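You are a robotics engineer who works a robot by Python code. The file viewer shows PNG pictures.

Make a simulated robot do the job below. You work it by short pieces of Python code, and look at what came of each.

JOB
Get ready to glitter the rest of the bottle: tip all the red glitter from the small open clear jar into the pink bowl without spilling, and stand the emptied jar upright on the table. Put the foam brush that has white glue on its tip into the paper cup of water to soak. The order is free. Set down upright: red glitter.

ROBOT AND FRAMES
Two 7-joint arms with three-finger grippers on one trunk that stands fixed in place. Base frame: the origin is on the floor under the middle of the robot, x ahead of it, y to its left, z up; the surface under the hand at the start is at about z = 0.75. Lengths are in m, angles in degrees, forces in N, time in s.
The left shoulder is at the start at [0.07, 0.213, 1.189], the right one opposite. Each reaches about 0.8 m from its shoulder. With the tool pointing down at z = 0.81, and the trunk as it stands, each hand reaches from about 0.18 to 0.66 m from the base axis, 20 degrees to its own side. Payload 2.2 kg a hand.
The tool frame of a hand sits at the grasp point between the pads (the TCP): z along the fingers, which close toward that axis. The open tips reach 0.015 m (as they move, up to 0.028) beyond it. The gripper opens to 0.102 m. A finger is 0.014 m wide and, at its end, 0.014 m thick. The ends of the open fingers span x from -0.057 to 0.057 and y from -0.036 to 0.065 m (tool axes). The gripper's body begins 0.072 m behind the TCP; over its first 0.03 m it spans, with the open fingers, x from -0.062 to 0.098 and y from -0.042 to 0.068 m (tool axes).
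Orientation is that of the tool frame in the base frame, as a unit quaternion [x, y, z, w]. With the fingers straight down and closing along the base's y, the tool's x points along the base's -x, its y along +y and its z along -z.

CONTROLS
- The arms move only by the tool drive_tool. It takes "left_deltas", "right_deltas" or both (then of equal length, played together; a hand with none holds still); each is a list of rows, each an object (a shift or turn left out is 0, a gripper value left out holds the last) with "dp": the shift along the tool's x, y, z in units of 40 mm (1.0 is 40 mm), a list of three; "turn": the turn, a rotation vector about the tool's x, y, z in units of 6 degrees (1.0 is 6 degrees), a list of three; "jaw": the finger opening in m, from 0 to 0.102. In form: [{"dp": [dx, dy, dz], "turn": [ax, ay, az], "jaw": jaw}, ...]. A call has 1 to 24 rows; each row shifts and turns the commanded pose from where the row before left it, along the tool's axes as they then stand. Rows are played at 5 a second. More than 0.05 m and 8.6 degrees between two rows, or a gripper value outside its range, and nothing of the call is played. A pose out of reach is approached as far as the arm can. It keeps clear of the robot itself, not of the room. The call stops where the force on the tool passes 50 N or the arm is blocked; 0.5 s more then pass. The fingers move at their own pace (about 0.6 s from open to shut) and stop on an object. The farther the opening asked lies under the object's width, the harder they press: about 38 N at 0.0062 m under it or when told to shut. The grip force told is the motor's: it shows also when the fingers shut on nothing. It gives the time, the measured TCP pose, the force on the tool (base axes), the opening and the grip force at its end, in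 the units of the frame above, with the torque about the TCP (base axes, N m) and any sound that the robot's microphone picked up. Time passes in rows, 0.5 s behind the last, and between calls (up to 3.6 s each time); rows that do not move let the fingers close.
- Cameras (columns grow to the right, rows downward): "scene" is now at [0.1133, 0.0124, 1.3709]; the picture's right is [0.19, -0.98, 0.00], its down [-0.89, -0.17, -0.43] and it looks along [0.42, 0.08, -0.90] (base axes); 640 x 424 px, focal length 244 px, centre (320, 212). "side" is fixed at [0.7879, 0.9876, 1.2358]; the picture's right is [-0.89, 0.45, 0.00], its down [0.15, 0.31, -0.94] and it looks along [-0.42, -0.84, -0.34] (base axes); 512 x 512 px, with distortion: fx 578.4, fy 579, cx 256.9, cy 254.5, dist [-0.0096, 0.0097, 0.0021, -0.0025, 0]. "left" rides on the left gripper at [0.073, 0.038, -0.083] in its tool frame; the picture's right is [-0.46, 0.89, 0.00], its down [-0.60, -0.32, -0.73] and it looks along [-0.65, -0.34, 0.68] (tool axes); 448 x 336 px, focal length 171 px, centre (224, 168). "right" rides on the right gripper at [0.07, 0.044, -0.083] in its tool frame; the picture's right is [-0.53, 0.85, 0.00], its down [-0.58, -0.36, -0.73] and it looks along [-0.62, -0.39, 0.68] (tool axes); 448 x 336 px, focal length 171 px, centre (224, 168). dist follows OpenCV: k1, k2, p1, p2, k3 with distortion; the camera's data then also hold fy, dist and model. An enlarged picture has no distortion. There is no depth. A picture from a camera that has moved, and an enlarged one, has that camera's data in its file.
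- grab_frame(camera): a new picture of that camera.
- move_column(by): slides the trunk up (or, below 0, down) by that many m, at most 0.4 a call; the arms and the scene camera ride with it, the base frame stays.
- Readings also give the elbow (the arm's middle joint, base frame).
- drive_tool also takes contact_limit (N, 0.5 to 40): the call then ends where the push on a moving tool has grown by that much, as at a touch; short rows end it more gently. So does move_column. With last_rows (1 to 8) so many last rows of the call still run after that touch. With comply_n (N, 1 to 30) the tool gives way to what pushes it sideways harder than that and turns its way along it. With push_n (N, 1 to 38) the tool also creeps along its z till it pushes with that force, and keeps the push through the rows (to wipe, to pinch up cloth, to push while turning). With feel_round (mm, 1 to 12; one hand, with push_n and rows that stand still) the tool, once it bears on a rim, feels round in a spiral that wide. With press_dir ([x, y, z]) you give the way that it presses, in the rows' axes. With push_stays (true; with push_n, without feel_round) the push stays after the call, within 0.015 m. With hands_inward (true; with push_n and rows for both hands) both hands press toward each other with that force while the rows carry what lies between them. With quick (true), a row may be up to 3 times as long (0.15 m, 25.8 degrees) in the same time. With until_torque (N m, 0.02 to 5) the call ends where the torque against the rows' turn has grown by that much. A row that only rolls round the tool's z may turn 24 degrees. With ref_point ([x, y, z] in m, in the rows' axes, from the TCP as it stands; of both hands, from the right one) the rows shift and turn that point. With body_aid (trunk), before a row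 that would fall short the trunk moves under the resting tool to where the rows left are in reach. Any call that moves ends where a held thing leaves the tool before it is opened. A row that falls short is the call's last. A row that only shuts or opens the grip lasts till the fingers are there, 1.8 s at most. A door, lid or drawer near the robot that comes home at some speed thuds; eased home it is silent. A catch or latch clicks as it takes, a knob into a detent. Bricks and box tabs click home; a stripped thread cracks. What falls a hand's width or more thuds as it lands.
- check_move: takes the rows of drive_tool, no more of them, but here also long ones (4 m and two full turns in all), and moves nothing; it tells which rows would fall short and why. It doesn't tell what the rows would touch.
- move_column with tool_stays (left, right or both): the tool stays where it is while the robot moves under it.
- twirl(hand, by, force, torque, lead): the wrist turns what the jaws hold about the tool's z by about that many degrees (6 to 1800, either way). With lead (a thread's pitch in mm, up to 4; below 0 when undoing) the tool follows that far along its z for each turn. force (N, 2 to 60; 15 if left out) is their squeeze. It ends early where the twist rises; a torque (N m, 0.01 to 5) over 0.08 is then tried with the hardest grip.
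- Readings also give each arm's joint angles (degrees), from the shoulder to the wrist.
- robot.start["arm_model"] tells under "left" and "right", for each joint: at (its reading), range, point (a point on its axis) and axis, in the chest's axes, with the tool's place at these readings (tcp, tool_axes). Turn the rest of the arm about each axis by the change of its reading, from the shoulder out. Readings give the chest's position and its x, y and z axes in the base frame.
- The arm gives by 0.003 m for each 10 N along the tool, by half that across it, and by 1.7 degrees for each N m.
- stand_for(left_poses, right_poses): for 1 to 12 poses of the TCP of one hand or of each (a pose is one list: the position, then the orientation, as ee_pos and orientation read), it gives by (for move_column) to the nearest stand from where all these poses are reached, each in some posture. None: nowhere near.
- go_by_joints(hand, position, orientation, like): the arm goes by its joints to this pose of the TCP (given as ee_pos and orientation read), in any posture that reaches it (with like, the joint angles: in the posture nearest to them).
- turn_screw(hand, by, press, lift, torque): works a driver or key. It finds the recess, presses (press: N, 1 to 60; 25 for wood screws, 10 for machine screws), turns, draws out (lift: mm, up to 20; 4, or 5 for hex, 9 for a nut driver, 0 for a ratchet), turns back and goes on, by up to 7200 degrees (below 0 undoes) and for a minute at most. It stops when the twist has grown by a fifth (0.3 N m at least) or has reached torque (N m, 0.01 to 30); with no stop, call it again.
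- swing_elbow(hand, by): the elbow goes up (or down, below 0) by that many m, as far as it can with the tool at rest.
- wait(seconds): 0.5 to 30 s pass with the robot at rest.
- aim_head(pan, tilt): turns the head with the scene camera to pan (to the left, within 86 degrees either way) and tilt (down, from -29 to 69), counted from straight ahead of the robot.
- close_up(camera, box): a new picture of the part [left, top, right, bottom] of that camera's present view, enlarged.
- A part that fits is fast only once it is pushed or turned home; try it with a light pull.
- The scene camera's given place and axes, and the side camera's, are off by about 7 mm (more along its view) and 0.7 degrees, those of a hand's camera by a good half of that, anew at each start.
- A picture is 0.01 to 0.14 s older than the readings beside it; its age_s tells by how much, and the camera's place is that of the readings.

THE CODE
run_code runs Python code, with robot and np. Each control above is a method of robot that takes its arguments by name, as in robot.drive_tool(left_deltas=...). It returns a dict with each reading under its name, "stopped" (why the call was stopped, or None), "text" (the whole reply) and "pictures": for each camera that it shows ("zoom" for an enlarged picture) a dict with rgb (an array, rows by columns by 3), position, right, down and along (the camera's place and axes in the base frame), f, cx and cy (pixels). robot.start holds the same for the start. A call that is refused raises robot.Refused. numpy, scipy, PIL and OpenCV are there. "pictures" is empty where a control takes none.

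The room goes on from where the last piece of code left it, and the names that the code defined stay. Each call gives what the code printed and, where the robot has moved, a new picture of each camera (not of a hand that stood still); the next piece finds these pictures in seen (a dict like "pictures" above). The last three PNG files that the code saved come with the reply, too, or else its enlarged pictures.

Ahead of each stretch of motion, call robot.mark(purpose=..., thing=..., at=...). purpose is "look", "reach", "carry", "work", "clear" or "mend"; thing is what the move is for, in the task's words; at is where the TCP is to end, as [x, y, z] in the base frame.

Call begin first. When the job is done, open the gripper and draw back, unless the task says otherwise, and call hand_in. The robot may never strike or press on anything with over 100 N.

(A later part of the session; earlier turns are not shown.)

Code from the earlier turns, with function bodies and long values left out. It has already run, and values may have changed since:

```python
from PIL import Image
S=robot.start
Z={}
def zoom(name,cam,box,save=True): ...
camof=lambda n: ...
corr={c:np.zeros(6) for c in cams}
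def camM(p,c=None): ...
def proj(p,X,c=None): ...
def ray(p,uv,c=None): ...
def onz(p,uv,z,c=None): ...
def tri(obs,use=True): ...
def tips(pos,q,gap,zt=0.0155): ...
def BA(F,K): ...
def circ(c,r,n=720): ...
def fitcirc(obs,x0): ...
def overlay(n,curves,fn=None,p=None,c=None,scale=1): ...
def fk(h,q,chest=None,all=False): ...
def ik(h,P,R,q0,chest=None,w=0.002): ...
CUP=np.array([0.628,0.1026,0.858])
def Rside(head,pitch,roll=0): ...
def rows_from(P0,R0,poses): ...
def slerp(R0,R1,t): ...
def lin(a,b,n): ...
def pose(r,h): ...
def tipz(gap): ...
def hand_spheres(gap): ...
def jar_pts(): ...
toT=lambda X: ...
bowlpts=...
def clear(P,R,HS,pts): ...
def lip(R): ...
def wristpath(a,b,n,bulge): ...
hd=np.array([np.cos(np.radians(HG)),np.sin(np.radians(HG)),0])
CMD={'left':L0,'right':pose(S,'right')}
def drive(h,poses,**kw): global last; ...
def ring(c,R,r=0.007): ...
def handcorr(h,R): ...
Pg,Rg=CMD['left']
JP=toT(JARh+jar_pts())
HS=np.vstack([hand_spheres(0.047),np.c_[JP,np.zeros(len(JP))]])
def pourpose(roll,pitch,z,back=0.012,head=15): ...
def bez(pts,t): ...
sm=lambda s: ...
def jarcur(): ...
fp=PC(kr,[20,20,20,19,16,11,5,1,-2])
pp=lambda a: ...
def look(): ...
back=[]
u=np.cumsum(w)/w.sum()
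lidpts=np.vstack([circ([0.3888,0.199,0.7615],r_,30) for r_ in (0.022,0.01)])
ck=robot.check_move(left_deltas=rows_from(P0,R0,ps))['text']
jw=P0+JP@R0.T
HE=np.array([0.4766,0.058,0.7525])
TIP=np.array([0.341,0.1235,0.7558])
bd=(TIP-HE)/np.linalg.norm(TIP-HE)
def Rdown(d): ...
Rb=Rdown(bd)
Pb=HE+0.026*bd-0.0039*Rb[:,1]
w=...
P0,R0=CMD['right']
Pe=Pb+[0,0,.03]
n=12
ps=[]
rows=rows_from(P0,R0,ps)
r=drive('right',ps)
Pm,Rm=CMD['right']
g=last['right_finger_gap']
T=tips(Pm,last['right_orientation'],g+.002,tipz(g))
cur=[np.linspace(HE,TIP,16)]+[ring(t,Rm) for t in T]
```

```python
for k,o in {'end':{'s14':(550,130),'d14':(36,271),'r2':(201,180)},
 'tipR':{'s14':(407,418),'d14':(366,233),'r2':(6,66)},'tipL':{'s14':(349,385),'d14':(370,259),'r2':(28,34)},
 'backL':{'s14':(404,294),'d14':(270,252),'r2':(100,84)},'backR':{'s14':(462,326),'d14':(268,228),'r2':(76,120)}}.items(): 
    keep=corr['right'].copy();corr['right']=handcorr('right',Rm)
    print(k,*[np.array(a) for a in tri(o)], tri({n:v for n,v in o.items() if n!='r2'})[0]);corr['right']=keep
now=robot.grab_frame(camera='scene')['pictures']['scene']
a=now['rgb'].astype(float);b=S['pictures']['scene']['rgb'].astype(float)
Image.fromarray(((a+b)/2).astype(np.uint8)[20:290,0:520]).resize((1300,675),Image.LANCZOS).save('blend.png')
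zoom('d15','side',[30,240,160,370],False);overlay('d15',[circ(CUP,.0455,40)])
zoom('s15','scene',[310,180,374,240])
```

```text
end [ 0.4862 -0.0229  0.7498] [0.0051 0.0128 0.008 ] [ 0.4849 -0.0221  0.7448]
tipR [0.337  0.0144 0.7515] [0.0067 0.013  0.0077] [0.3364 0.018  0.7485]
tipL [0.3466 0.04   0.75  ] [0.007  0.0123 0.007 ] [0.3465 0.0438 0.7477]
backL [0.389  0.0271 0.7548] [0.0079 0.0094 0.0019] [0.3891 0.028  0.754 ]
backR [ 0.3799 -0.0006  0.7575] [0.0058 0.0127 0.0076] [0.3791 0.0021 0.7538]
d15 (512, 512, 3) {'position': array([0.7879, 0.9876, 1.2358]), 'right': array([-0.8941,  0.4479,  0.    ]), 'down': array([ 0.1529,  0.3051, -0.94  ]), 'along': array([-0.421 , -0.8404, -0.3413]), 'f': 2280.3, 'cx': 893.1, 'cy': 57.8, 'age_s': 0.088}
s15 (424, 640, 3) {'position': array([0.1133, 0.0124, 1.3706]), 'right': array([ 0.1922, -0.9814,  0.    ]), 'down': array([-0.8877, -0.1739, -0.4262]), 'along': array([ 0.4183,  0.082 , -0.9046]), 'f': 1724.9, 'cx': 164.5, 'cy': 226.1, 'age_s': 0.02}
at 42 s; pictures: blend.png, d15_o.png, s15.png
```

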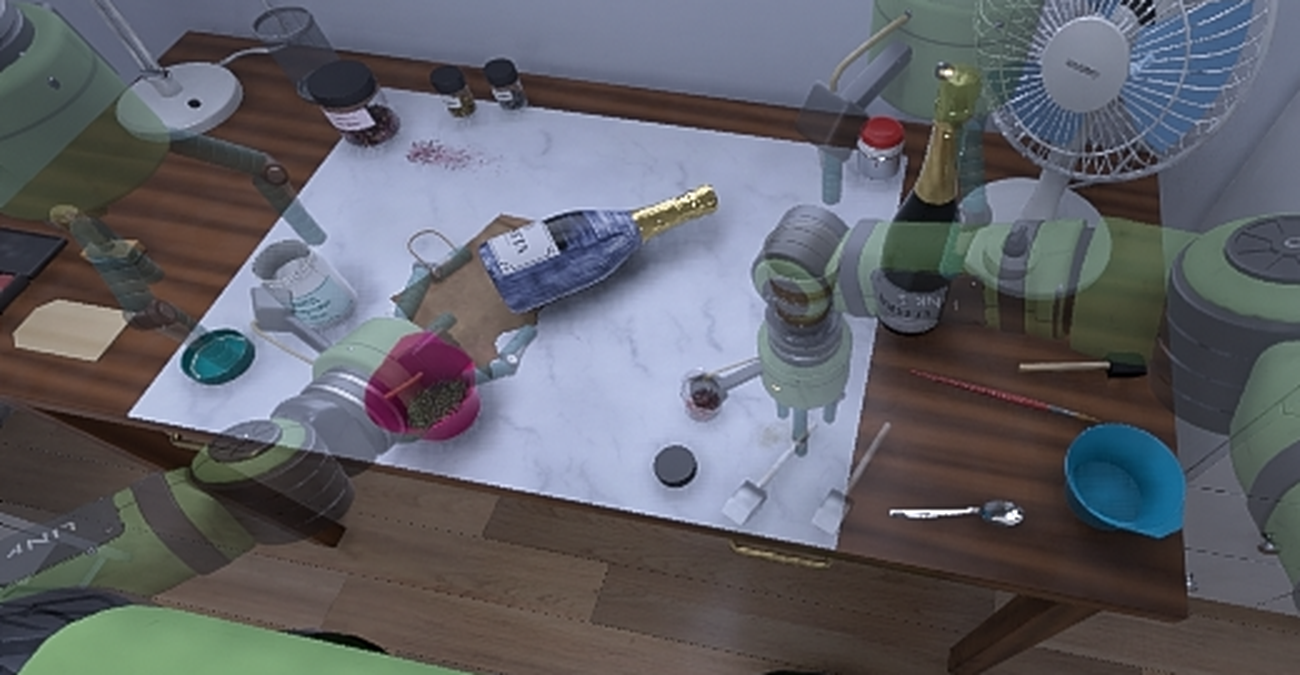

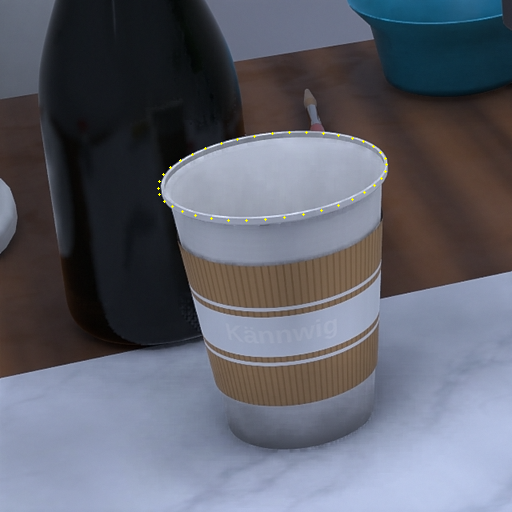

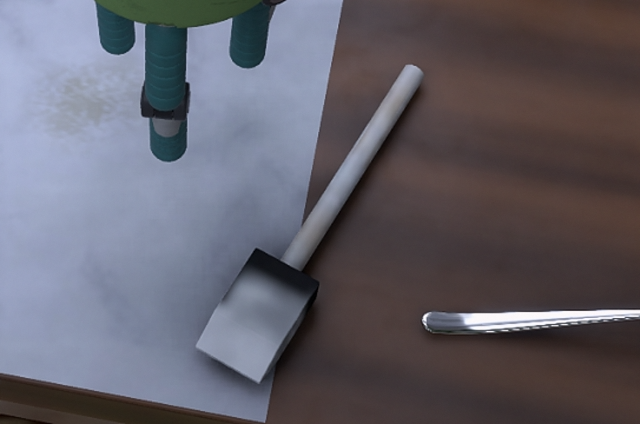

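```python
r=robot.wait(seconds=0.5);print(r['text'])
zoom('s15','scene',[300,170,400,250]);zoom('d16','side',[130,240,260,330]);zoom('r3','right',[40,60,280,260])
```

```text
t: 42.3
left_ee_pos: [0.4185, 0.3621, 0.9391]
left_orientation: [0.579, 0.58, 0.404, 0.407]
left_force: [1.2, 0.2, 0.2]
left_mean force: [0.13, 0.0, 0.18]
left_torque: [0.02, 0.0, 0.0]
left_finger_gap: 0.076
left_grip_force: 0.1
left_joint angles: [-56.4, 65.3, 20.3, 134.9, -24.8, -32.4, -2.3]
left_elbow: [-0.0099, 0.4875, 1.1023]
right_ee_pos: [0.4509, 0.0658, 0.81]
right_orientation: [0.223, 0.975, -0.001, 0.003]
right_force: [0.3, 0.3, 0.4]
right_mean force: [-0.33, -0.18, -0.23]
right_torque: [-0.01, 0.02, 0.0]
right_finger_gap: 0.0426
right_grip_force: 0.0
right_joint angles: [77.7, -0.7, -106.4, 73.1, -97.7, 71.2, -77.4]
right_elbow: [0.3632, -0.18, 1.1162]
trunk travel left (down, up): [-0.727, 0.213]
chest position: [-0.0011, -0.0007, 1.1891]
chest axes: [[1.0, 0.0, 0.0], [0.0, 1.0, 0.0], [0.0, 0.0, 1.0]]
head pan, tilt: [11.1, 64.8]
s15 (424, 640, 3) {'position': array([0.1133, 0.0124, 1.3706]), 'right': array([ 0.1922, -0.9814,  0.    ]), 'down': array([-0.8877, -0.1739, -0.4263]), 'along': array([ 0.4183,  0.0819, -0.9046]), 'f': 1293.7, 'cx': 161.0, 'cy': 222.6, 'age_s': 0.029}
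d16 (512, 512, 3) {'position': array([0.7879, 0.9876, 1.2358]), 'right': array([-0.8941,  0.4479,  0.    ]), 'down': array([ 0.1529,  0.3051, -0.94  ]), 'along': array([-0.421 , -0.8404, -0.3413]), 'f': 2278.9, 'cx': 499.5, 'cy': 136.2, 'age_s': 0.13}
r3 (336, 448, 3) {'position': array([0.4068, 0.138 , 0.893 ]), 'right': array([0.8486, 0.529 , 0.0008]), 'down': array([ 0.3591, -0.5772,  0.7333]), 'along': array([ 0.3883, -0.622 , -0.6798]), 'f': 287.5, 'cx': 331.5, 'cy': 181.4, 'age_s': 0.02}
at 42 s; pictures: scene, side, s15.png, d16.png, r3.png
```

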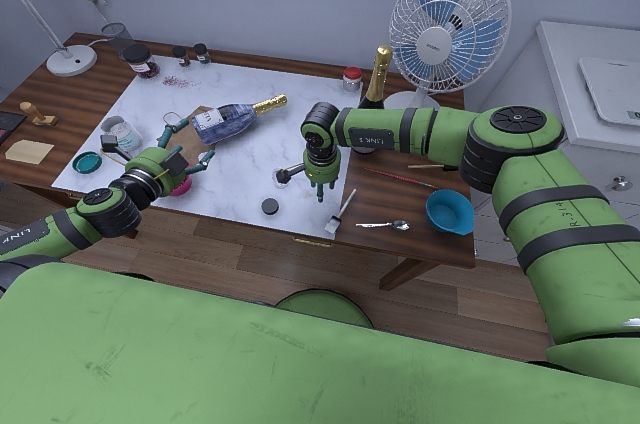

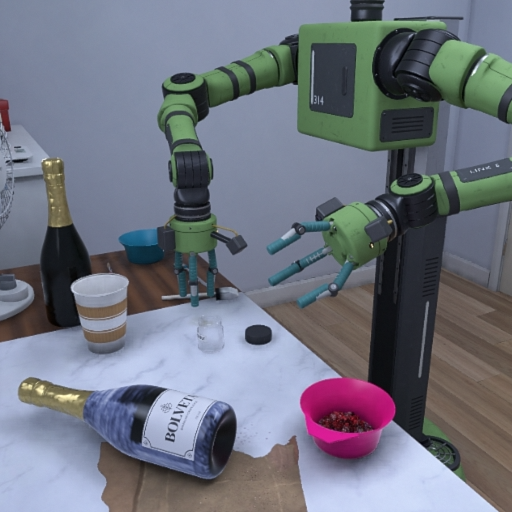

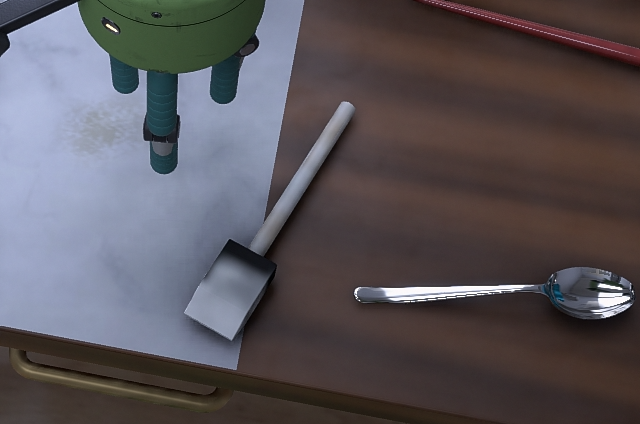

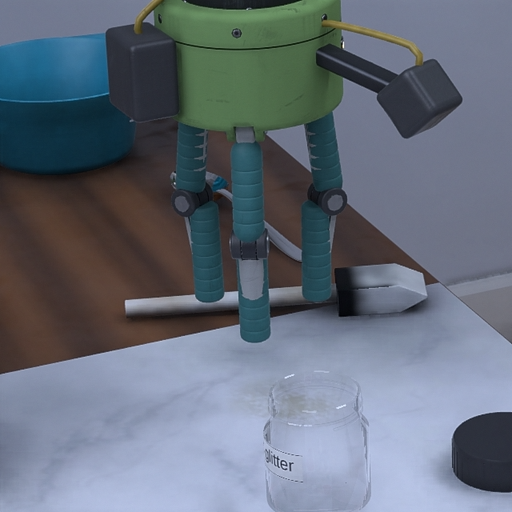

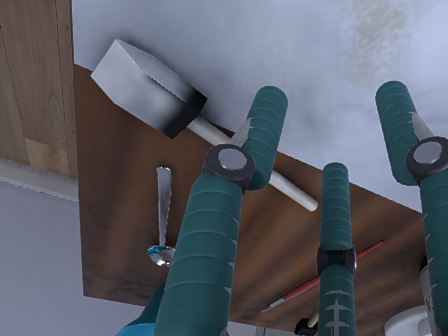

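```python
B={}
for k,o in {'end':{'s15':(348,106),'d16':(125,308),'r3':(315,207)},
 'tipR':{'s15':(232,340),'d16':(424,273),'r3':(91,75)},'tipL':{'s15':(184,313),'d16':(427,297),'r3':(115,39)},
 'backL':{'s15':(229,239),'d16':(337,290),'r3':(199,113)},'backR':{'s15':(276,264),'d16':(335,268),'r3':(172,139)},
 'mat':{'s15':(237,369),'d16':(438,283),'r3':(74,63)}}.items(): 
    keep=corr['right'].copy();corr['right']=handcorr('right',Rm)
    B[k]=tri(o)[0]
    print(k,*[np.array(a) for a in tri(o)], tri({n:v for n,v in o.items() if n!='r3'})[0]);corr['right']=keep
T=tips(last['right_ee_pos'],last['right_orientation'],.0445,.028)
print(T)
print(tri({'s15':(125,81),'d16':(256,336)}),tri({'s15':(164,161),'d16':(316,296)}),tri({'s15':(223,91),'d16':(209,296)}))
```

```text
end [ 0.4896 -0.0264  0.7531] [0.0008 0.0019 0.0025] [ 0.4892 -0.026   0.7515]
tipR [0.3415 0.0122 0.7572] [0.0006 0.0013 0.0015] [0.342  0.0128 0.7562]
tipL [0.3511 0.038  0.7565] [0.0009 0.0018 0.0021] [0.3521 0.0388 0.7552]
backL [0.3934 0.0225 0.7624] [0.0011 0.0014 0.0018] [0.3941 0.0234 0.7614]
backR [ 0.3841 -0.003   0.7629] [0.0009 0.0016 0.002 ] [ 0.3848 -0.0023  0.7616]
mat [0.3304 0.007  0.7478] [0.0007 0.002  0.0022] [0.3314 0.0076 0.7462]
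[array([0.4637, 0.0926, 0.7821]), array([0.4218, 0.0641, 0.782 ]), array([0.4675, 0.0421, 0.7822])]
(array([0.4635, 0.0924, 0.7807]), [np.float64(0.000430570229157433), np.float64(0.00043057022915730085)]) (array([0.4216, 0.0631, 0.7801]), [np.float64(9.459088640735534e-05), np.float64(9.45908864072413e-05)]) (array([0.4676, 0.0409, 0.7807]), [np.float64(0.0004173658202324562), np.float64(0.0004173658202327163)])
at 42 s; pictures: none, as the robot has not moved
```

```python
CMD['right']=pose(last,'right')
HE=np.array([0.4893,-0.0255,0.753]);TIP=np.array([0.3468,0.026,0.757]);bd=(TIP-HE)/np.linalg.norm(TIP-HE)
Rb=Rdown(bd);Pb=HE+0.026*bd-0.0039*Rb[:,1];Pb[2]=0.777
P0,R0=CMD['right'];Pe=Pb+[0,0,.006];n=8;ps=[]
for s in np.arange(1,n+1)/n:
    t=0.4*s+0.6*sm(s)
    ps.append((bez([P0,Pe+[0,0,.03],Pe+[0,0,.025],Pe],t),slerp(R0,Rb,min(1,t*1.3))))
print([p[0] for p in ps])
robot.mark(purpose='reach',thing='foam brush with white glue on its tip',at=[float(a) for a in Pb])
r=drive('right',ps)
zoom('s15','scene',[300,170,400,250]);zoom('d16','side',[140,250,250,330]);zoom('r3','right',[110,20,340,240])
```

```text
[array([0.4536, 0.0481, 0.8106]), array([0.4569, 0.0251, 0.8108]), array([0.4599, 0.0046, 0.8098]), array([ 0.462 , -0.0095,  0.807 ]), array([ 0.463 , -0.0169,  0.802 ]), array([ 0.4634, -0.0197,  0.7954]), array([ 0.4635, -0.0203,  0.7883]), array([ 0.4635, -0.0203,  0.783 ])]
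stopped None | pos [ 0.463  -0.02    0.7809] err [-0.0005  0.0003 -0.0021] ang [ 0.11 -0.02  0.06]
{'t': 44.2, 'right_ee_pos': [0.463, -0.02, 0.7809], 'right_orientation': [0.172, 0.985, 0.001, 0.0], 'right_force': [0.3, 0.0, 0.3], 'right_torque': [0.0, 0.03, 0.01], 'right_finger_gap': 0.0426, 'right_grip_force': 0.1, 'right_joint angles': [76.7, 12.7, -109.1, 80.6, -100.1, 66.6, -87.9], 'right_elbow': [0.3592, -0.2518, 1.1116], "right joints allow a turn about the tool's z of": [290.0, -80.0], 'chest position': [-0.001, -0.0007, 1.1891]}
s15 (424, 640, 3) {'position': array([0.1134, 0.0124, 1.3706]), 'right': array([ 0.1922, -0.9814,  0.    ]), 'down': array([-0.8878, -0.1739, -0.4262]), 'along': array([ 0.4182,  0.0819, -0.9046]), 'f': 1293.7, 'cx': 161.0, 'cy': 222.6, 'age_s': 0.046}
d16 (512, 512, 3) {'position': array([0.7879, 0.9876, 1.2358]), 'right': array([-0.8941,  0.4479,  0.    ]), 'down': array([ 0.1529,  0.3051, -0.94  ]), 'along': array([-0.421 , -0.8404, -0.3413]), 'f': 2695.0, 'cx': 544.0, 'cy': 90.9, 'age_s': 0.114}
r3 (336, 448, 3) {'position': array([0.4135, 0.0451, 0.8641]), 'right': array([ 0.79  ,  0.613 , -0.0015]), 'down': array([ 0.4199, -0.5393,  0.73  ]), 'along': array([ 0.4468, -0.5773, -0.6834]), 'f': 261.3, 'cx': 222.5, 'cy': 226.0, 'age_s': 0.037}
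at 44 s; pictures: scene, right, side, s15.png, d16.png, r3.png
```

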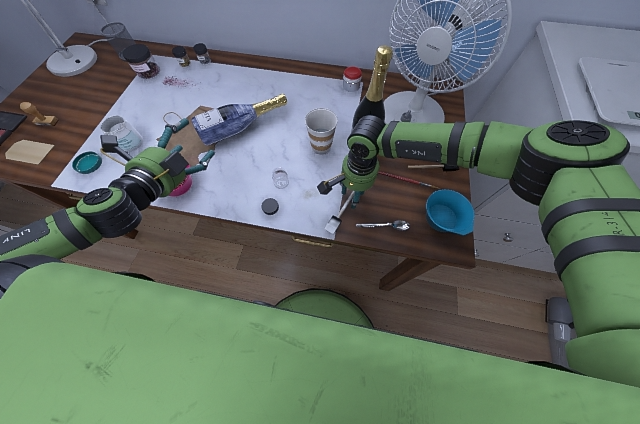

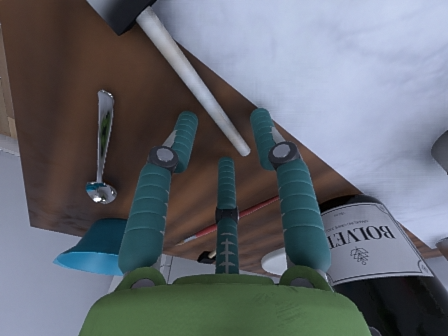

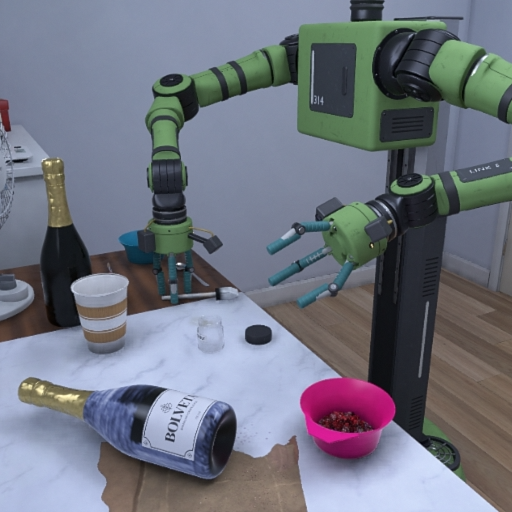

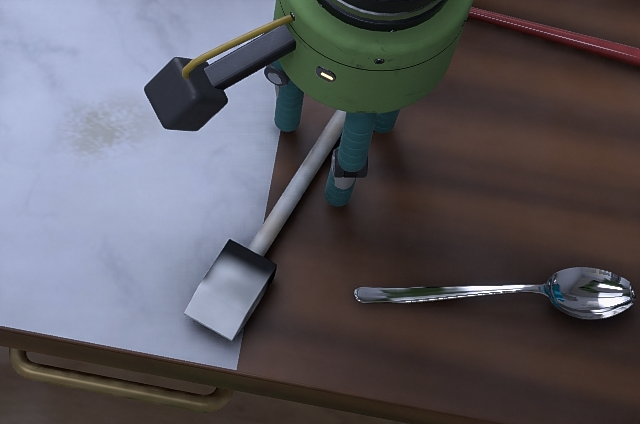

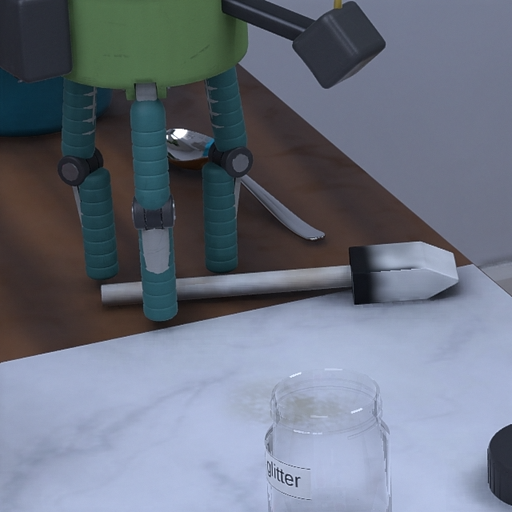

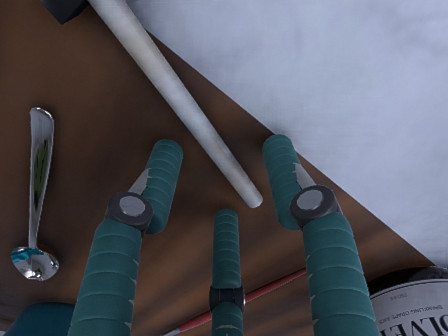

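```python
P0,R0=CMD['right'];P1=P0-[0,0,.004]
r=drive('right',[(P0-[0,0,.002],R0,0.038),(P1,R0,0.030),(P1,R0,0.02),(P1,R0,0.008),(P1,R0,0.008)],contact_limit=5)
zoom('s15','scene',[300,170,400,250]);zoom('d16','side',[140,250,250,330]);zoom('r4','right',[60,0,360,225])
```

```text
stopped None | pos [ 0.4617 -0.0197  0.7772] err [-0.0013  0.0003  0.0003] ang [-0.13 -0.09 -0.  ]
{'t': 45.8, 'right_ee_pos': [0.4617, -0.0197, 0.7772], 'right_orientation': [0.172, 0.985, 0.0, 0.001], 'right_force': [0.3, -0.3, -0.5], 'right_mean force': [-0.21, -0.03, 0.4], 'right_torque': [-0.03, 0.0, 0.01], 'right_finger_gap': 0.0125, 'right_grip_force': 28.0, 'right_joint angles': [76.2, 12.4, -109.3, 80.3, -100.5, 66.2, -87.7], 'right_elbow': [0.3575, -0.253, 1.1081], "right joints allow a turn about the tool's z of": [290.0, -80.0], 'chest position': [-0.0011, -0.0007, 1.1891]}
s15 (424, 640, 3) {'position': array([0.1133, 0.0124, 1.3706]), 'right': array([ 0.1922, -0.9814,  0.    ]), 'down': array([-0.8877, -0.1739, -0.4262]), 'along': array([ 0.4183,  0.0819, -0.9046]), 'f': 1293.7, 'cx': 161.0, 'cy': 222.6, 'age_s': 0.043}
d16 (512, 512, 3) {'position': array([0.7879, 0.9876, 1.2358]), 'right': array([-0.8941,  0.4479,  0.    ]), 'down': array([ 0.1529,  0.3051, -0.94  ]), 'along': array([-0.421 , -0.8404, -0.3413]), 'f': 2695.0, 'cx': 544.0, 'cy': 90.9, 'age_s': 0.111}
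r4 (336, 448, 3) {'position': array([0.412 , 0.0476, 0.8586]), 'right': array([ 0.7901,  0.6129, -0.0009]), 'down': array([ 0.4185, -0.5385,  0.7313]), 'along': array([ 0.4477, -0.5783, -0.682 ]), 'f': 255.5, 'cx': 244.9, 'cy': 250.9, 'age_s': 0.034}
at 46 s; pictures: scene, right, side, s15.png, d16.png, r4.png
```

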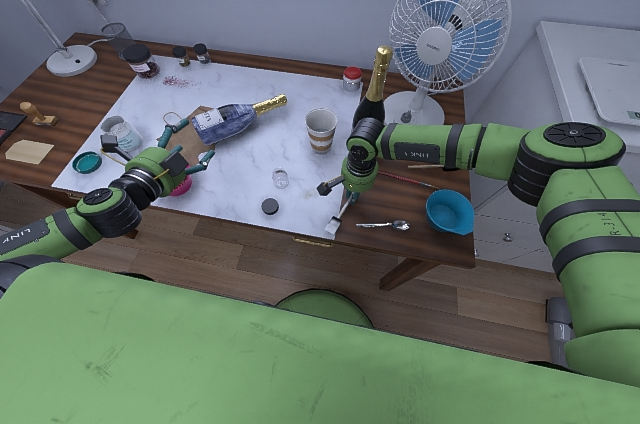

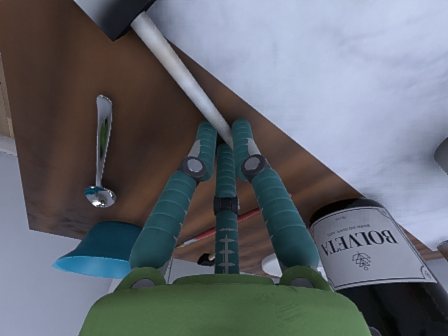

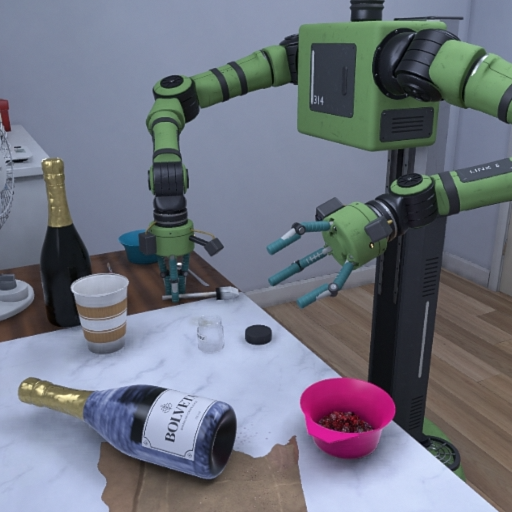

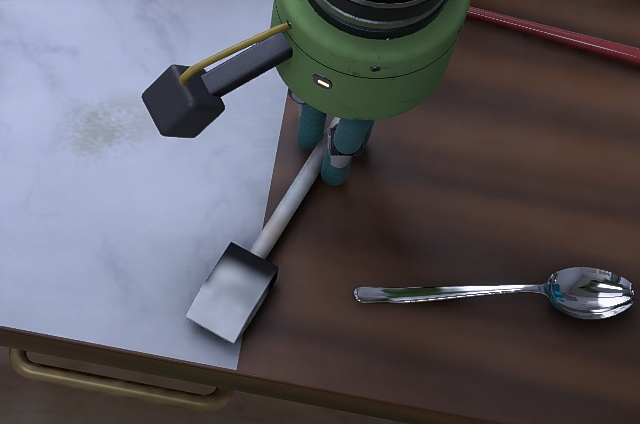

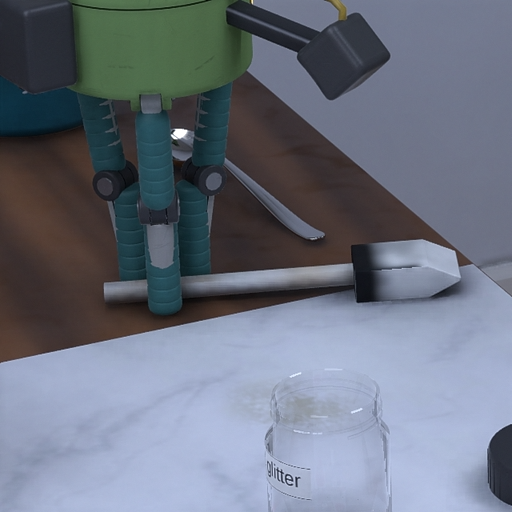

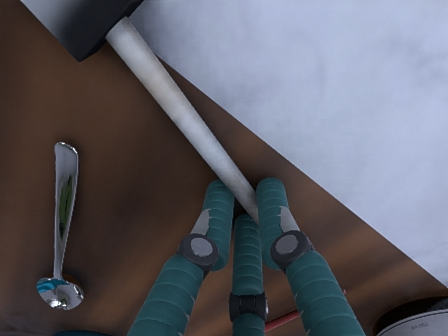

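```python
P0,R0=CMD['right']
tipT=np.array([0.1245,0.0035,0.020]);endT=np.array([-0.027,0.0035,0.0242])
print(R0.T@(tri({'s15':(211,330),'d16':(459,262)})[0]-P0),R0.T@(tri({'s15':(255,255),'d16':(354,260)})[0]-P0))
BS=[[*(endT+(tipT-endT)*t),0.005] for t in np.linspace(0,.72,20)]+[[*(tipT+[-a,b,0]),r_] for a,r_ in [(0,.001),(.015,.0075),(.028,.0075),(.04,.0075)] for b in np.linspace(-.014+r_*.6,.014-r_*.6,4)]
RS=np.vstack([hand_spheres(.015),BS])
cuppts=np.vstack([circ([CUP[0],CUP[1],z],0.030+(z-.75)/.108*.013,80) for z in np.linspace(.75,.858,14)]+[circ(CUP,.046,80)])
botpts=np.vstack([circ([.66,-.027,z],r_,30) for z,r_ in [(.78,.045),(.82,.045),(.86,.045),(.89,.04),(.93,.025),(.97,.018),(1.01,.018),(1.045,.018)]])
HC=3;Rc=Rside(HC,20,-90);hc=np.array([np.cos(np.radians(HC)),np.sin(np.radians(HC)),0])
T0=P0+R0@tipT;T1=CUP+[0,0,.018]
n=18;ps=[]
for s in np.arange(1,n+1)/n:
    t=0.2*s+0.8*sm(s)
    R=slerp(R0,Rc,sm(np.clip((s-.1)/.85,0,1)))
    Tp=bez([T0,T0+[0,0,.13],T1+[-.06,-.01,.05],T1],t)
    ps.append((Tp-R@tipT,R))
for w in ps: print(w[0],(w[0]+w[1]@tipT),np.round(clear(*w,RS,cuppts),3),round(clear(*w,RS,botpts)[0],3))
Tf=np.r_[CUP[:2],0.760]-0.014*hc;Pf=Tf-Rc@tipT
print(Pf,clear(Pf,Rc,RS,cuppts),[clear(Pf,Rc,hand_spheres(g),cuppts) for g in (.015,.025,.035)])
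rows=rows_from(P0,R0,ps+[(Pf,Rc)]);print(max(np.linalg.norm(r_['dp'])*.04 for r_ in rows[:-1]),max(np.linalg.norm(r_['turn'])*6 for r_ in rows))
ck=robot.check_move(right_deltas=rows)['text'];print(ck)
assert 'every row' in ck and min(clear(*w,RS,cuppts)[0] for w in ps)>0.015 and min(clear(*w,RS,botpts)[0] for w in ps)>0.03
robot.mark(purpose='carry',thing='foam brush with white glue, into the paper cup of water',at=[float(a) for a in Pf])
r=drive('right',ps)
def lookb():
    zoom('s17','scene',[275,55,385,160],False);zoom('d17','side',[20,150,220,360],False);zoom('r5','right',[0,0,340,255],False)
    P,R=CMD['right'];cur=[np.linspace(P+R@endT,P+R@tipT,12),circ(CUP,.0455,40)]
    overlay('s17',cur);overlay('d17',cur);overlay('r5',cur,p=Z['r5'],c=handcorr('right',R),scale=2)
lookb()
```

```text
[0.1246 0.0015 0.0202] [0.0794 0.0021 0.0165]
[ 0.4619 -0.0196  0.7842] [0.346  0.0258 0.764 ] [0.113 0.753] 0.087
[ 0.4633 -0.0192  0.796 ] [0.3474 0.0263 0.7756] [0.112 0.765] 0.087
[ 0.4669 -0.0173  0.8136] [0.3512 0.0274 0.7907] [0.113 0.782] 0.089
[ 0.4738 -0.0133  0.8365] [0.3587 0.0296 0.8079] [0.117 0.801] 0.09
[ 0.4845 -0.0072  0.8627] [0.3708 0.0332 0.8259] [0.111 0.82 ] 0.098
[0.4989 0.0012 0.8906] [0.388  0.0383 0.8434] [0.094 0.839] 0.083
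[0.5165 0.0116 0.9181] [0.4099 0.0447 0.8594] [0.082 0.856] 0.072
[0.5362 0.0235 0.9439] [0.4358 0.0522 0.8732] [0.079 0.871] 0.07
[0.5567 0.0362 0.9665] [0.4644 0.0604 0.884 ] [0.087 0.882] 0.068
[0.5767 0.0491 0.9848] [0.4941 0.0688 0.8915] [0.077 0.89 ] 0.064
[0.5949 0.0615 0.9984] [0.5231 0.0769 0.8958] [0.062 0.894] 0.066
[0.6105 0.0725 1.0071] [0.55   0.0841 0.897 ] [0.049 0.895] 0.069
[0.6229 0.0819 1.0113] [0.5735 0.0902 0.8956] [0.038 0.894] 0.076
[0.6323 0.0893 1.0118] [0.5927 0.095  0.8922] [0.033 0.891] 0.081
[0.639  0.0946 1.0097] [0.6075 0.0985 0.8876] [0.033 0.886] 0.078
[0.644  0.098  1.0062] [0.6179 0.1007 0.8828] [0.034 0.882] 0.077
[0.6485 0.0997 1.0025] [0.6246 0.102  0.8786] [0.034 0.878] 0.076
[0.6519 0.1003 0.9998] [0.628  0.1026 0.876 ] [0.034 0.875] 0.076
[0.638  0.0996 0.8838] (np.float64(0.007186921584393319), np.float64(0.759)) [(np.float64(0.007186921584393319), np.float64(0.8171370004947259)), (np.float64(0.005987156106376875), np.float64(0.8171370004947259)), (np.float64(0.004076808963692006), np.float64(0.8171370004947259))]
0.034529701769864606 7.152154681201878
every row is in reach
stopped None | pos [0.6539 0.0989 0.9994] err [ 0.002  -0.0014 -0.0004] ang [ 0.27  0.3  -0.  ]
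{'t': 49.9, 'right_ee_pos': [0.6539, 0.0989, 0.9994], 'right_orientation': [-0.02, 0.82, 0.017, 0.571], 'right_force': [0.3, 0.0, 0.4], 'right_torque': [-0.02, 0.0, 0.02], 'right_finger_gap': 0.0125, 'right_grip_force': 28.1, 'right_joint angles': [94.8, -8.4, -121.2, 72.4, -153.5, 65.6, -66.6], 'right_elbow': [0.3655, -0.1442, 1.1985], "right joints allow a turn about the tool's z of": [250.0, -120.0], 'chest position': [-0.0011, -0.0007, 1.1896]}
s17 (424, 640, 3) {'position': array([0.1133, 0.0124, 1.3712]), 'right': array([ 0.1922, -0.9814,  0.    ]), 'down': array([-0.8877, -0.1739, -0.4262]), 'along': array([ 0.4183,  0.0819, -0.9046]), 'f': 985.7, 'cx': 279.6, 'cy': 634.0, 'age_s': 0.052}
d17 (512, 512, 3) {'position': array([0.7879, 0.9876, 1.2358]), 'right': array([-0.8941,  0.4479,  0.    ]), 'down': array([ 0.1529,  0.3051, -0.94  ]), 'along': array([-0.421 , -0.8404, -0.3413]), 'f': 1410.9, 'cx': 589.5, 'cy': 255.1, 'age_s': 0.086}
r5 (336, 448, 3) {'position': array([0.5483, 0.139 , 0.9618]), 'right': array([0.1412, 0.8508, 0.5061]), 'down': array([-0.4653, -0.3941,  0.7926]), 'along': array([ 0.8738, -0.3474,  0.3402]), 'f': 225.5, 'cx': 295.2, 'cy': 221.4, 'age_s': 0.043}
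at 50 s; pictures: scene, right, side, s17_o.png, d17_o.png, r5_o.png
```

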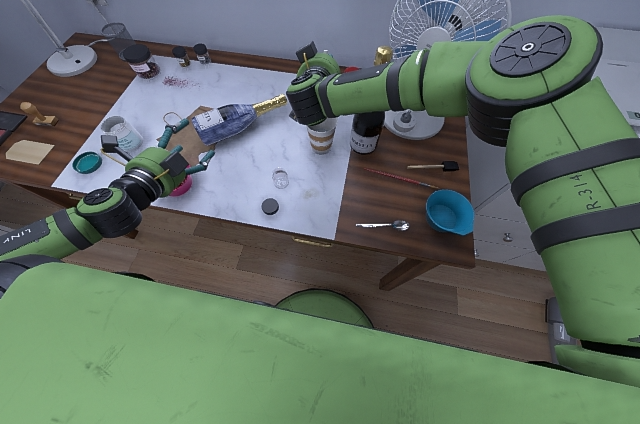

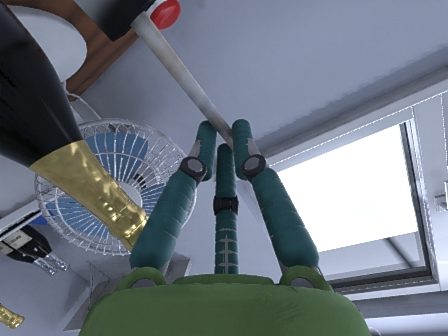

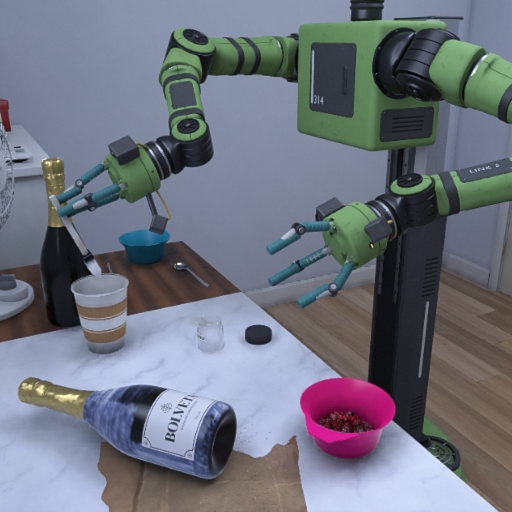

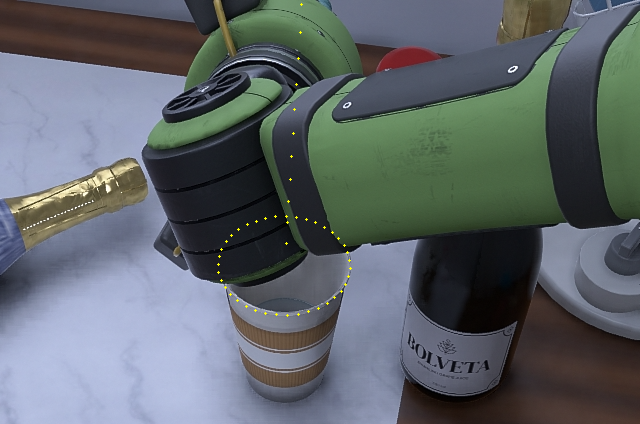

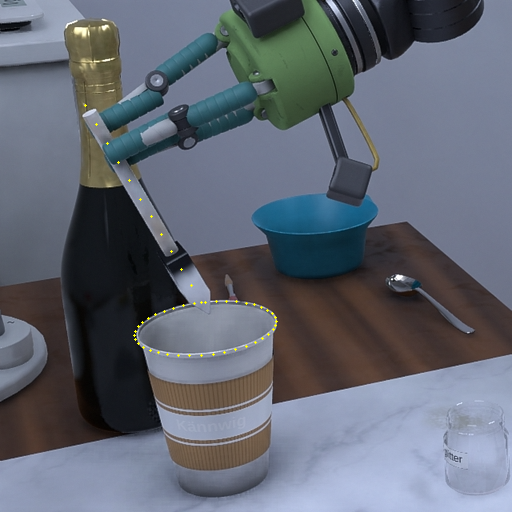

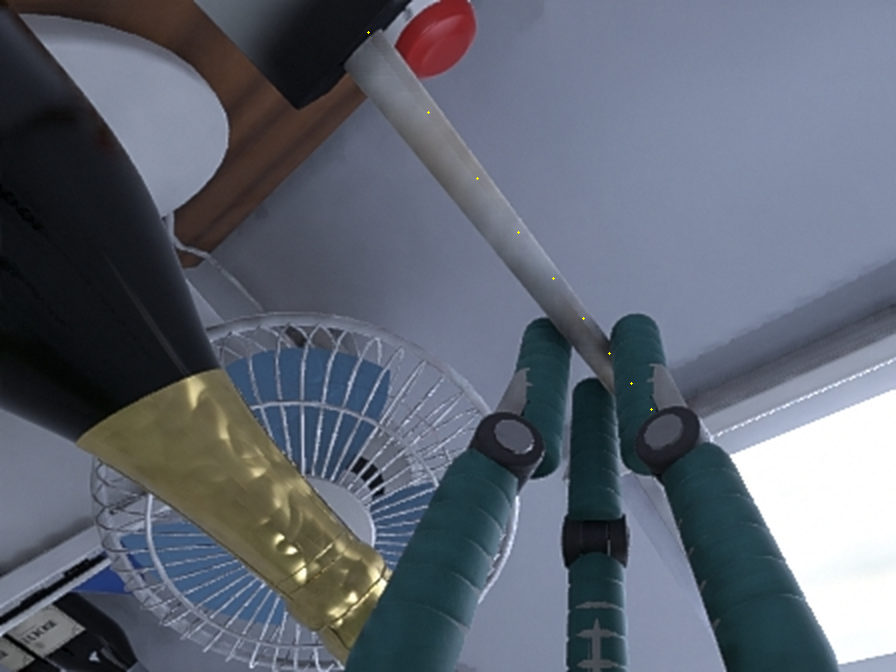

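```python
P0,R0=CMD['right'];Pf=np.array([0.638,0.1005,0.8835]);Pm_=P0+(Pf-P0)*0.83
r=drive('right',[(P0+(Pm_-P0)*t,Rc) for t in (.1,.27,.47,.67,.85,1)])
assert r['stopped'] is None
r=drive('right',lin(CMD['right'],(Pf,Rc),5),contact_limit=2)
zoom('d18','side',[40,230,190,365]);zoom('l8','left',[215,125,315,200]);zoom('r6','right',[0,0,400,300])
```

```text
stopped None | pos [0.6428 0.1026 0.9028] err [ 0.0021  0.0024 -0.0004] ang [-0.19  0.2  -0.33]
{'t': 51.5, 'right_ee_pos': [0.6428, 0.1026, 0.9028], 'right_orientation': [-0.02, 0.82, 0.012, 0.572], 'right_force': [0.1, 0.1, 0.0], 'right_torque': [-0.02, -0.02, 0.02], 'right_finger_gap': 0.0125, 'right_grip_force': 27.9, 'right_joint angles': [82.1, -13.3, -127.8, 62.0, -162.0, 63.9, -59.9], 'right_elbow': [0.3531, -0.1207, 1.1318], "right joints allow a turn about the tool's z of": [230.0, -120.0], 'chest position': [-0.001, -0.0006, 1.1896]}
stopped None | pos [0.6353 0.0988 0.8836] err [-0.0027 -0.0017  0.0001] ang [-0.04 -0.37  0.46]
{'t': 52.9, 'right_ee_pos': [0.6353, 0.0988, 0.8836], 'right_orientation': [-0.025, 0.817, 0.017, 0.576], 'right_force': [-0.3, -1.7, -0.2], 'right_torque': [0.03, -0.01, -0.01], 'right_finger_gap': 0.0119, 'right_grip_force': 28.0, 'right_joint angles': [79.8, -13.2, -129.4, 61.7, -164.8, 64.1, -57.4], 'right_elbow': [0.3517, -0.1245, 1.1204], "right joints allow a turn about the tool's z of": [230.0, -120.0], 'chest position': [-0.0011, -0.0007, 1.1896]}
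d18 (512, 512, 3) {'position': array([0.7879, 0.9876, 1.2358]), 'right': array([-0.8941,  0.4479,  0.    ]), 'down': array([ 0.1529,  0.3051, -0.94  ]), 'along': array([-0.421 , -0.8404, -0.3413]), 'f': 1976.2, 'cx': 740.0, 'cy': 109.7, 'age_s': 0.064}
l8 (336, 448, 3) {'position': array([0.3564, 0.4353, 1.0017]), 'right': array([ 0.3015, -0.4625,  0.8338]), 'down': array([-0.7962, -0.6033, -0.0468]), 'along': array([ 0.5247, -0.6497, -0.5502]), 'f': 766.6, 'cx': 40.3, 'cy': 192.6, 'age_s': 0.03}
r6 (336, 448, 3) {'position': array([0.5325, 0.1385, 0.846 ]), 'right': array([0.1306, 0.854 , 0.5037]), 'down': array([-0.4721, -0.3931,  0.789 ]), 'along': array([ 0.8718, -0.3407,  0.3519]), 'f': 191.7, 'cx': 250.9, 'cy': 188.2, 'age_s': 0.021}
at 53 s; pictures: scene, right, side, d18.png, l8.png, r6.png
```

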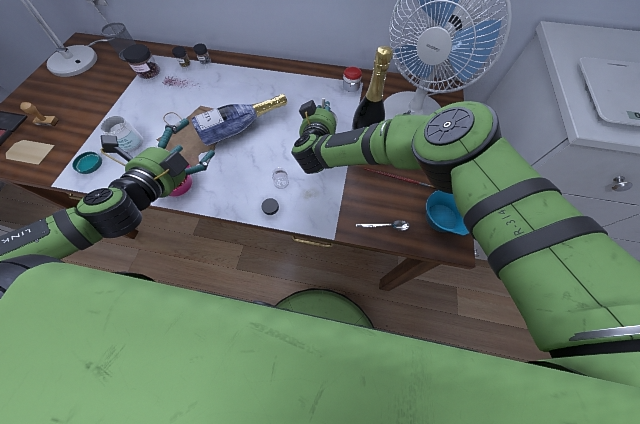

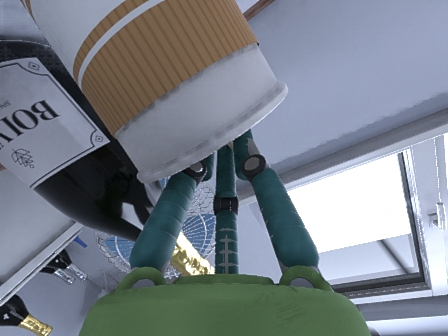

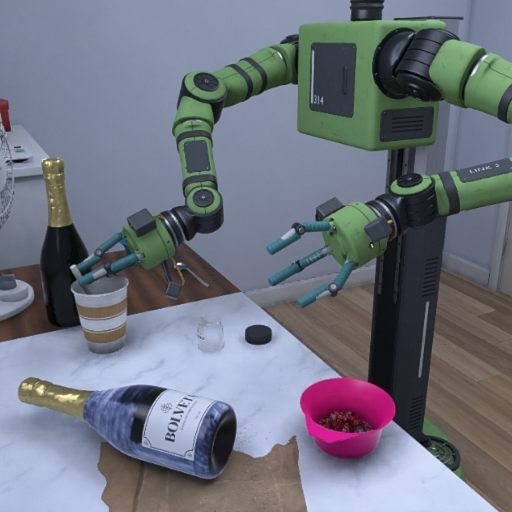

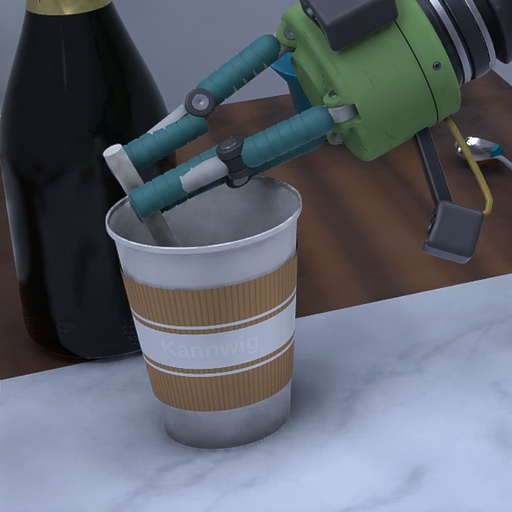

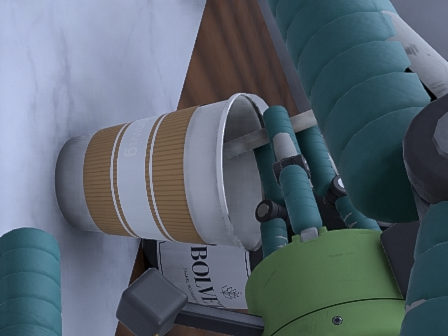

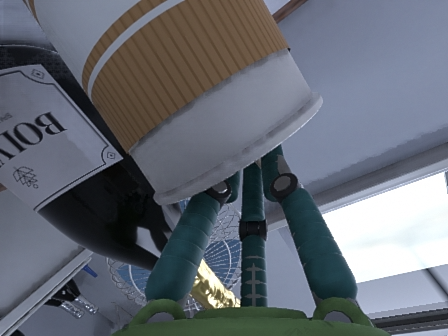

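```python
P0,R0=CMD['right'];Pe=np.array([0.54,0.02,1.02]);zt=R0[:,2]
P1=P0+[0,0,.003]
ps=[(P0,R0,0.028),(P1-0.002*zt,R0,0.028)]
n=11
for s in np.arange(1,n+1)/n:
    t=0.35*s+0.65*sm(s)
    ps.append((bez([P1-0.002*zt,P1-0.04*zt+[0,0,.02],P1-0.07*zt+[0,0,.07],Pe],t),slerp(R0,Rside(HC,35,-90),sm(t)),0.028 if s<.4 else min(0.08,0.028+(s-.35)*.12)))
print([round(float(clear(w[0],w[1],hand_spheres(w[2]),cuppts)[0]),3) for w in ps],[round(float(clear(w[0],w[1],hand_spheres(w[2]),botpts)[0]),3) for w in ps])
ck=robot.check_move(right_deltas=rows_from(P0,R0,ps))['text'];print(ck)
assert 'every row' in ck and min(clear(w[0],w[1],hand_spheres(w[2]),botpts)[0] for w in ps)>0.03
robot.mark(purpose='clear',thing='foam brush in the paper cup',at=[float(a) for a in Pe])
r=drive('right',ps)
zoom('d18','side',[40,230,190,365]);zoom('l8','left',[215,125,315,200]);zoom('s18','scene',[285,85,360,160])
```

```text
[0.005, 0.008, 0.009, 0.015, 0.027, 0.039, 0.046, 0.059, 0.077, 0.098, 0.118, 0.135, 0.145] [0.064, 0.064, 0.065, 0.066, 0.071, 0.073, 0.074, 0.079, 0.075, 0.066, 0.063, 0.059, 0.059]
every row is in reach
stopped None | pos [0.5397 0.0196 1.0193] err [-0.0003 -0.0004 -0.0007] ang [-0.1   0.23 -0.08]
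{'t': 56.3, 'right_ee_pos': [0.5397, 0.0196, 1.0193], 'right_orientation': [-0.023, 0.888, 0.011, 0.46], 'right_force': [0.1, -0.7, -0.7], 'right_torque': [-0.02, 0.0, 0.01], 'right_finger_gap': 0.0771, 'right_grip_force': 0.1, 'right_joint angles': [107.3, 10.1, -116.2, 111.5, -138.4, 76.6, -66.1], 'right_elbow': [0.3612, -0.2397, 1.2646], "right joints allow a turn about the tool's z of": [270.0, -130.0], 'chest position': [-0.0001, -0.0005, 1.188]}
d18 (512, 512, 3) {'position': array([0.7879, 0.9876, 1.2358]), 'right': array([-0.8941,  0.4479,  0.    ]), 'down': array([ 0.1529,  0.3051, -0.94  ]), 'along': array([-0.421 , -0.8404, -0.3413]), 'f': 1976.2, 'cx': 740.0, 'cy': 109.7, 'age_s': 0.075}
l8 (336, 448, 3) {'position': array([0.3563, 0.4352, 1.0018]), 'right': array([ 0.3013, -0.4627,  0.8338]), 'down': array([-0.7962, -0.6032, -0.0471]), 'along': array([ 0.5247, -0.6497, -0.5501]), 'f': 766.6, 'cx': 40.3, 'cy': 192.6, 'age_s': 0.041}
s18 (424, 640, 3) {'position': array([0.1132, 0.0122, 1.3703]), 'right': array([ 0.1922, -0.9814, -0.0001]), 'down': array([-0.8877, -0.1738, -0.4264]), 'along': array([ 0.4184,  0.0821, -0.9046]), 'f': 1379.9, 'cx': 305.9, 'cy': 718.0, 'age_s': 0.04}
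at 56 s; pictures: scene, right, side, d18.png, l8.png, s18.png
```

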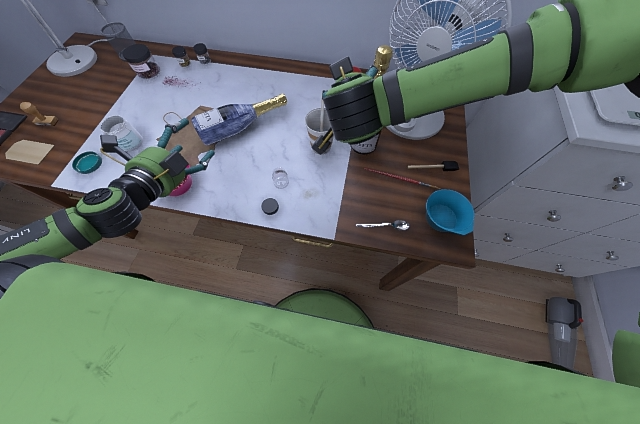

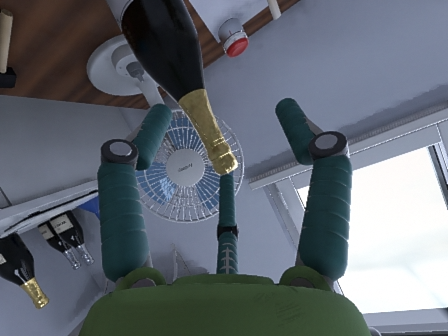

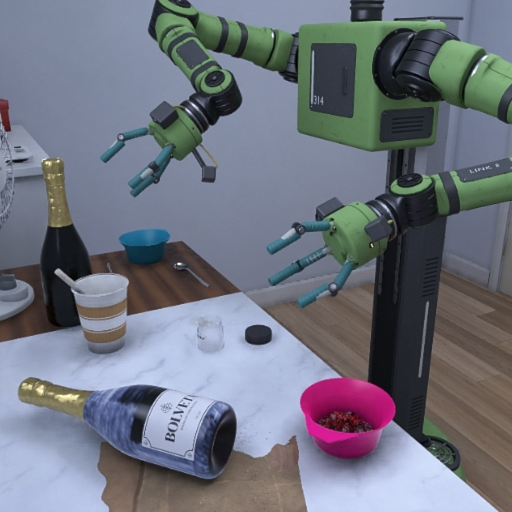

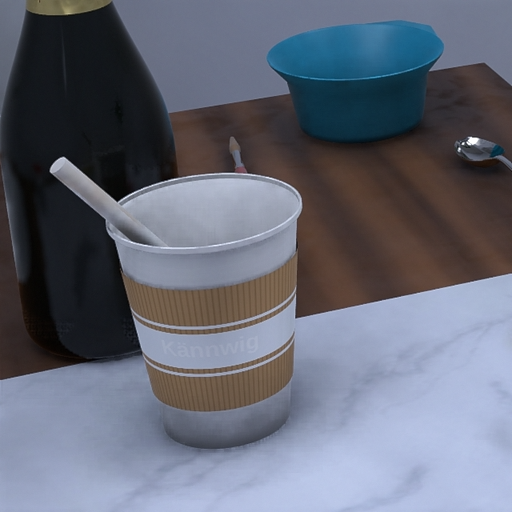

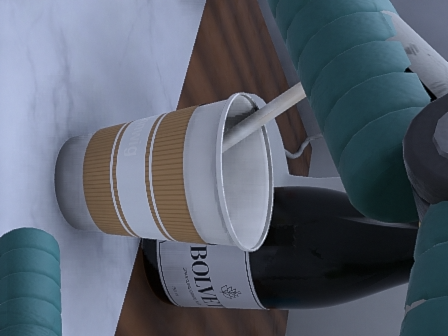

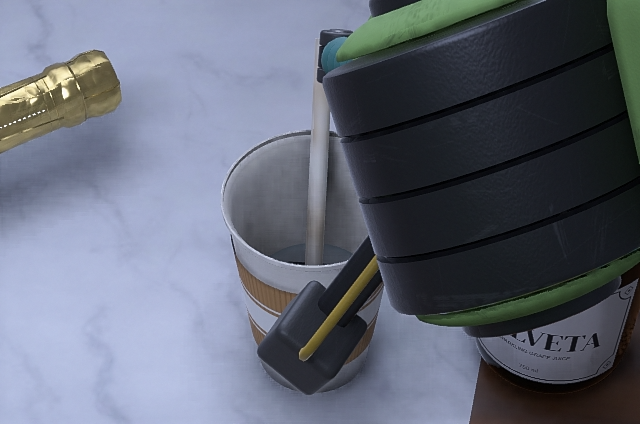

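```python
robot.wait(seconds=1)
for z in np.arange(.76,.82,.005):
    P=onz(Z['s3'],(225,277),z,corr['scene']);print(round(z,3),round(np.hypot(*(P-CUP)[:2])-(0.030+(z-.75)/.108*.012),4))
o,d=ray(Z['d18'],(58,167),corr['side']);e=o+d*(0.106-o[1])/d[1]
o,d=ray(Z['d18'],(150,240),corr['side']);m=o+d*(0.104-o[1])/d[1]
print('end',e,'tip',e+(m-e)/np.linalg.norm(m-e)*.151)
zoom('d19','side',[30,240,290,400]);zoom('d20','side',[260,335,460,511]);zoom('l9','left',[0,0,224,200])
```

```text
0.76 0.0338
0.765 0.0284
0.77 0.023
0.775 0.0176
0.78 0.0122
0.785 0.0068
0.79 0.0015
0.795 -0.0039
0.8 -0.0093
0.805 -0.0147
0.81 -0.0201
0.815 -0.0254
end [0.6906 0.106  0.8931] tip [0.5947 0.1008 0.7767]
d19 (512, 512, 3) {'position': array([0.7879, 0.9876, 1.2358]), 'right': array([-0.8941,  0.4479,  0.    ]), 'down': array([ 0.1529,  0.3051, -0.94  ]), 'along': array([-0.421 , -0.8404, -0.3413]), 'f': 1140.2, 'cx': 446.5, 'cy': 127.2, 'age_s': 0.073}
d20 (512, 512, 3) {'position': array([0.7879, 0.9876, 1.2358]), 'right': array([-0.8941,  0.4479,  0.    ]), 'down': array([ 0.1529,  0.3051, -0.94  ]), 'along': array([-0.421 , -0.8404, -0.3413]), 'f': 1474.6, 'cx': -8.2, 'cy': -148.2, 'age_s': 0.073}
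l9 (336, 448, 3) {'position': array([0.3564, 0.4353, 1.0017]), 'right': array([ 0.3014, -0.4627,  0.8337]), 'down': array([-0.7963, -0.6032, -0.047 ]), 'along': array([ 0.5246, -0.6497, -0.5502]), 'f': 287.5, 'cx': 376.3, 'cy': 282.2, 'age_s': 0.039}
at 57 s; pictures: scene, side, d19.png, d20.png, l9.png
```

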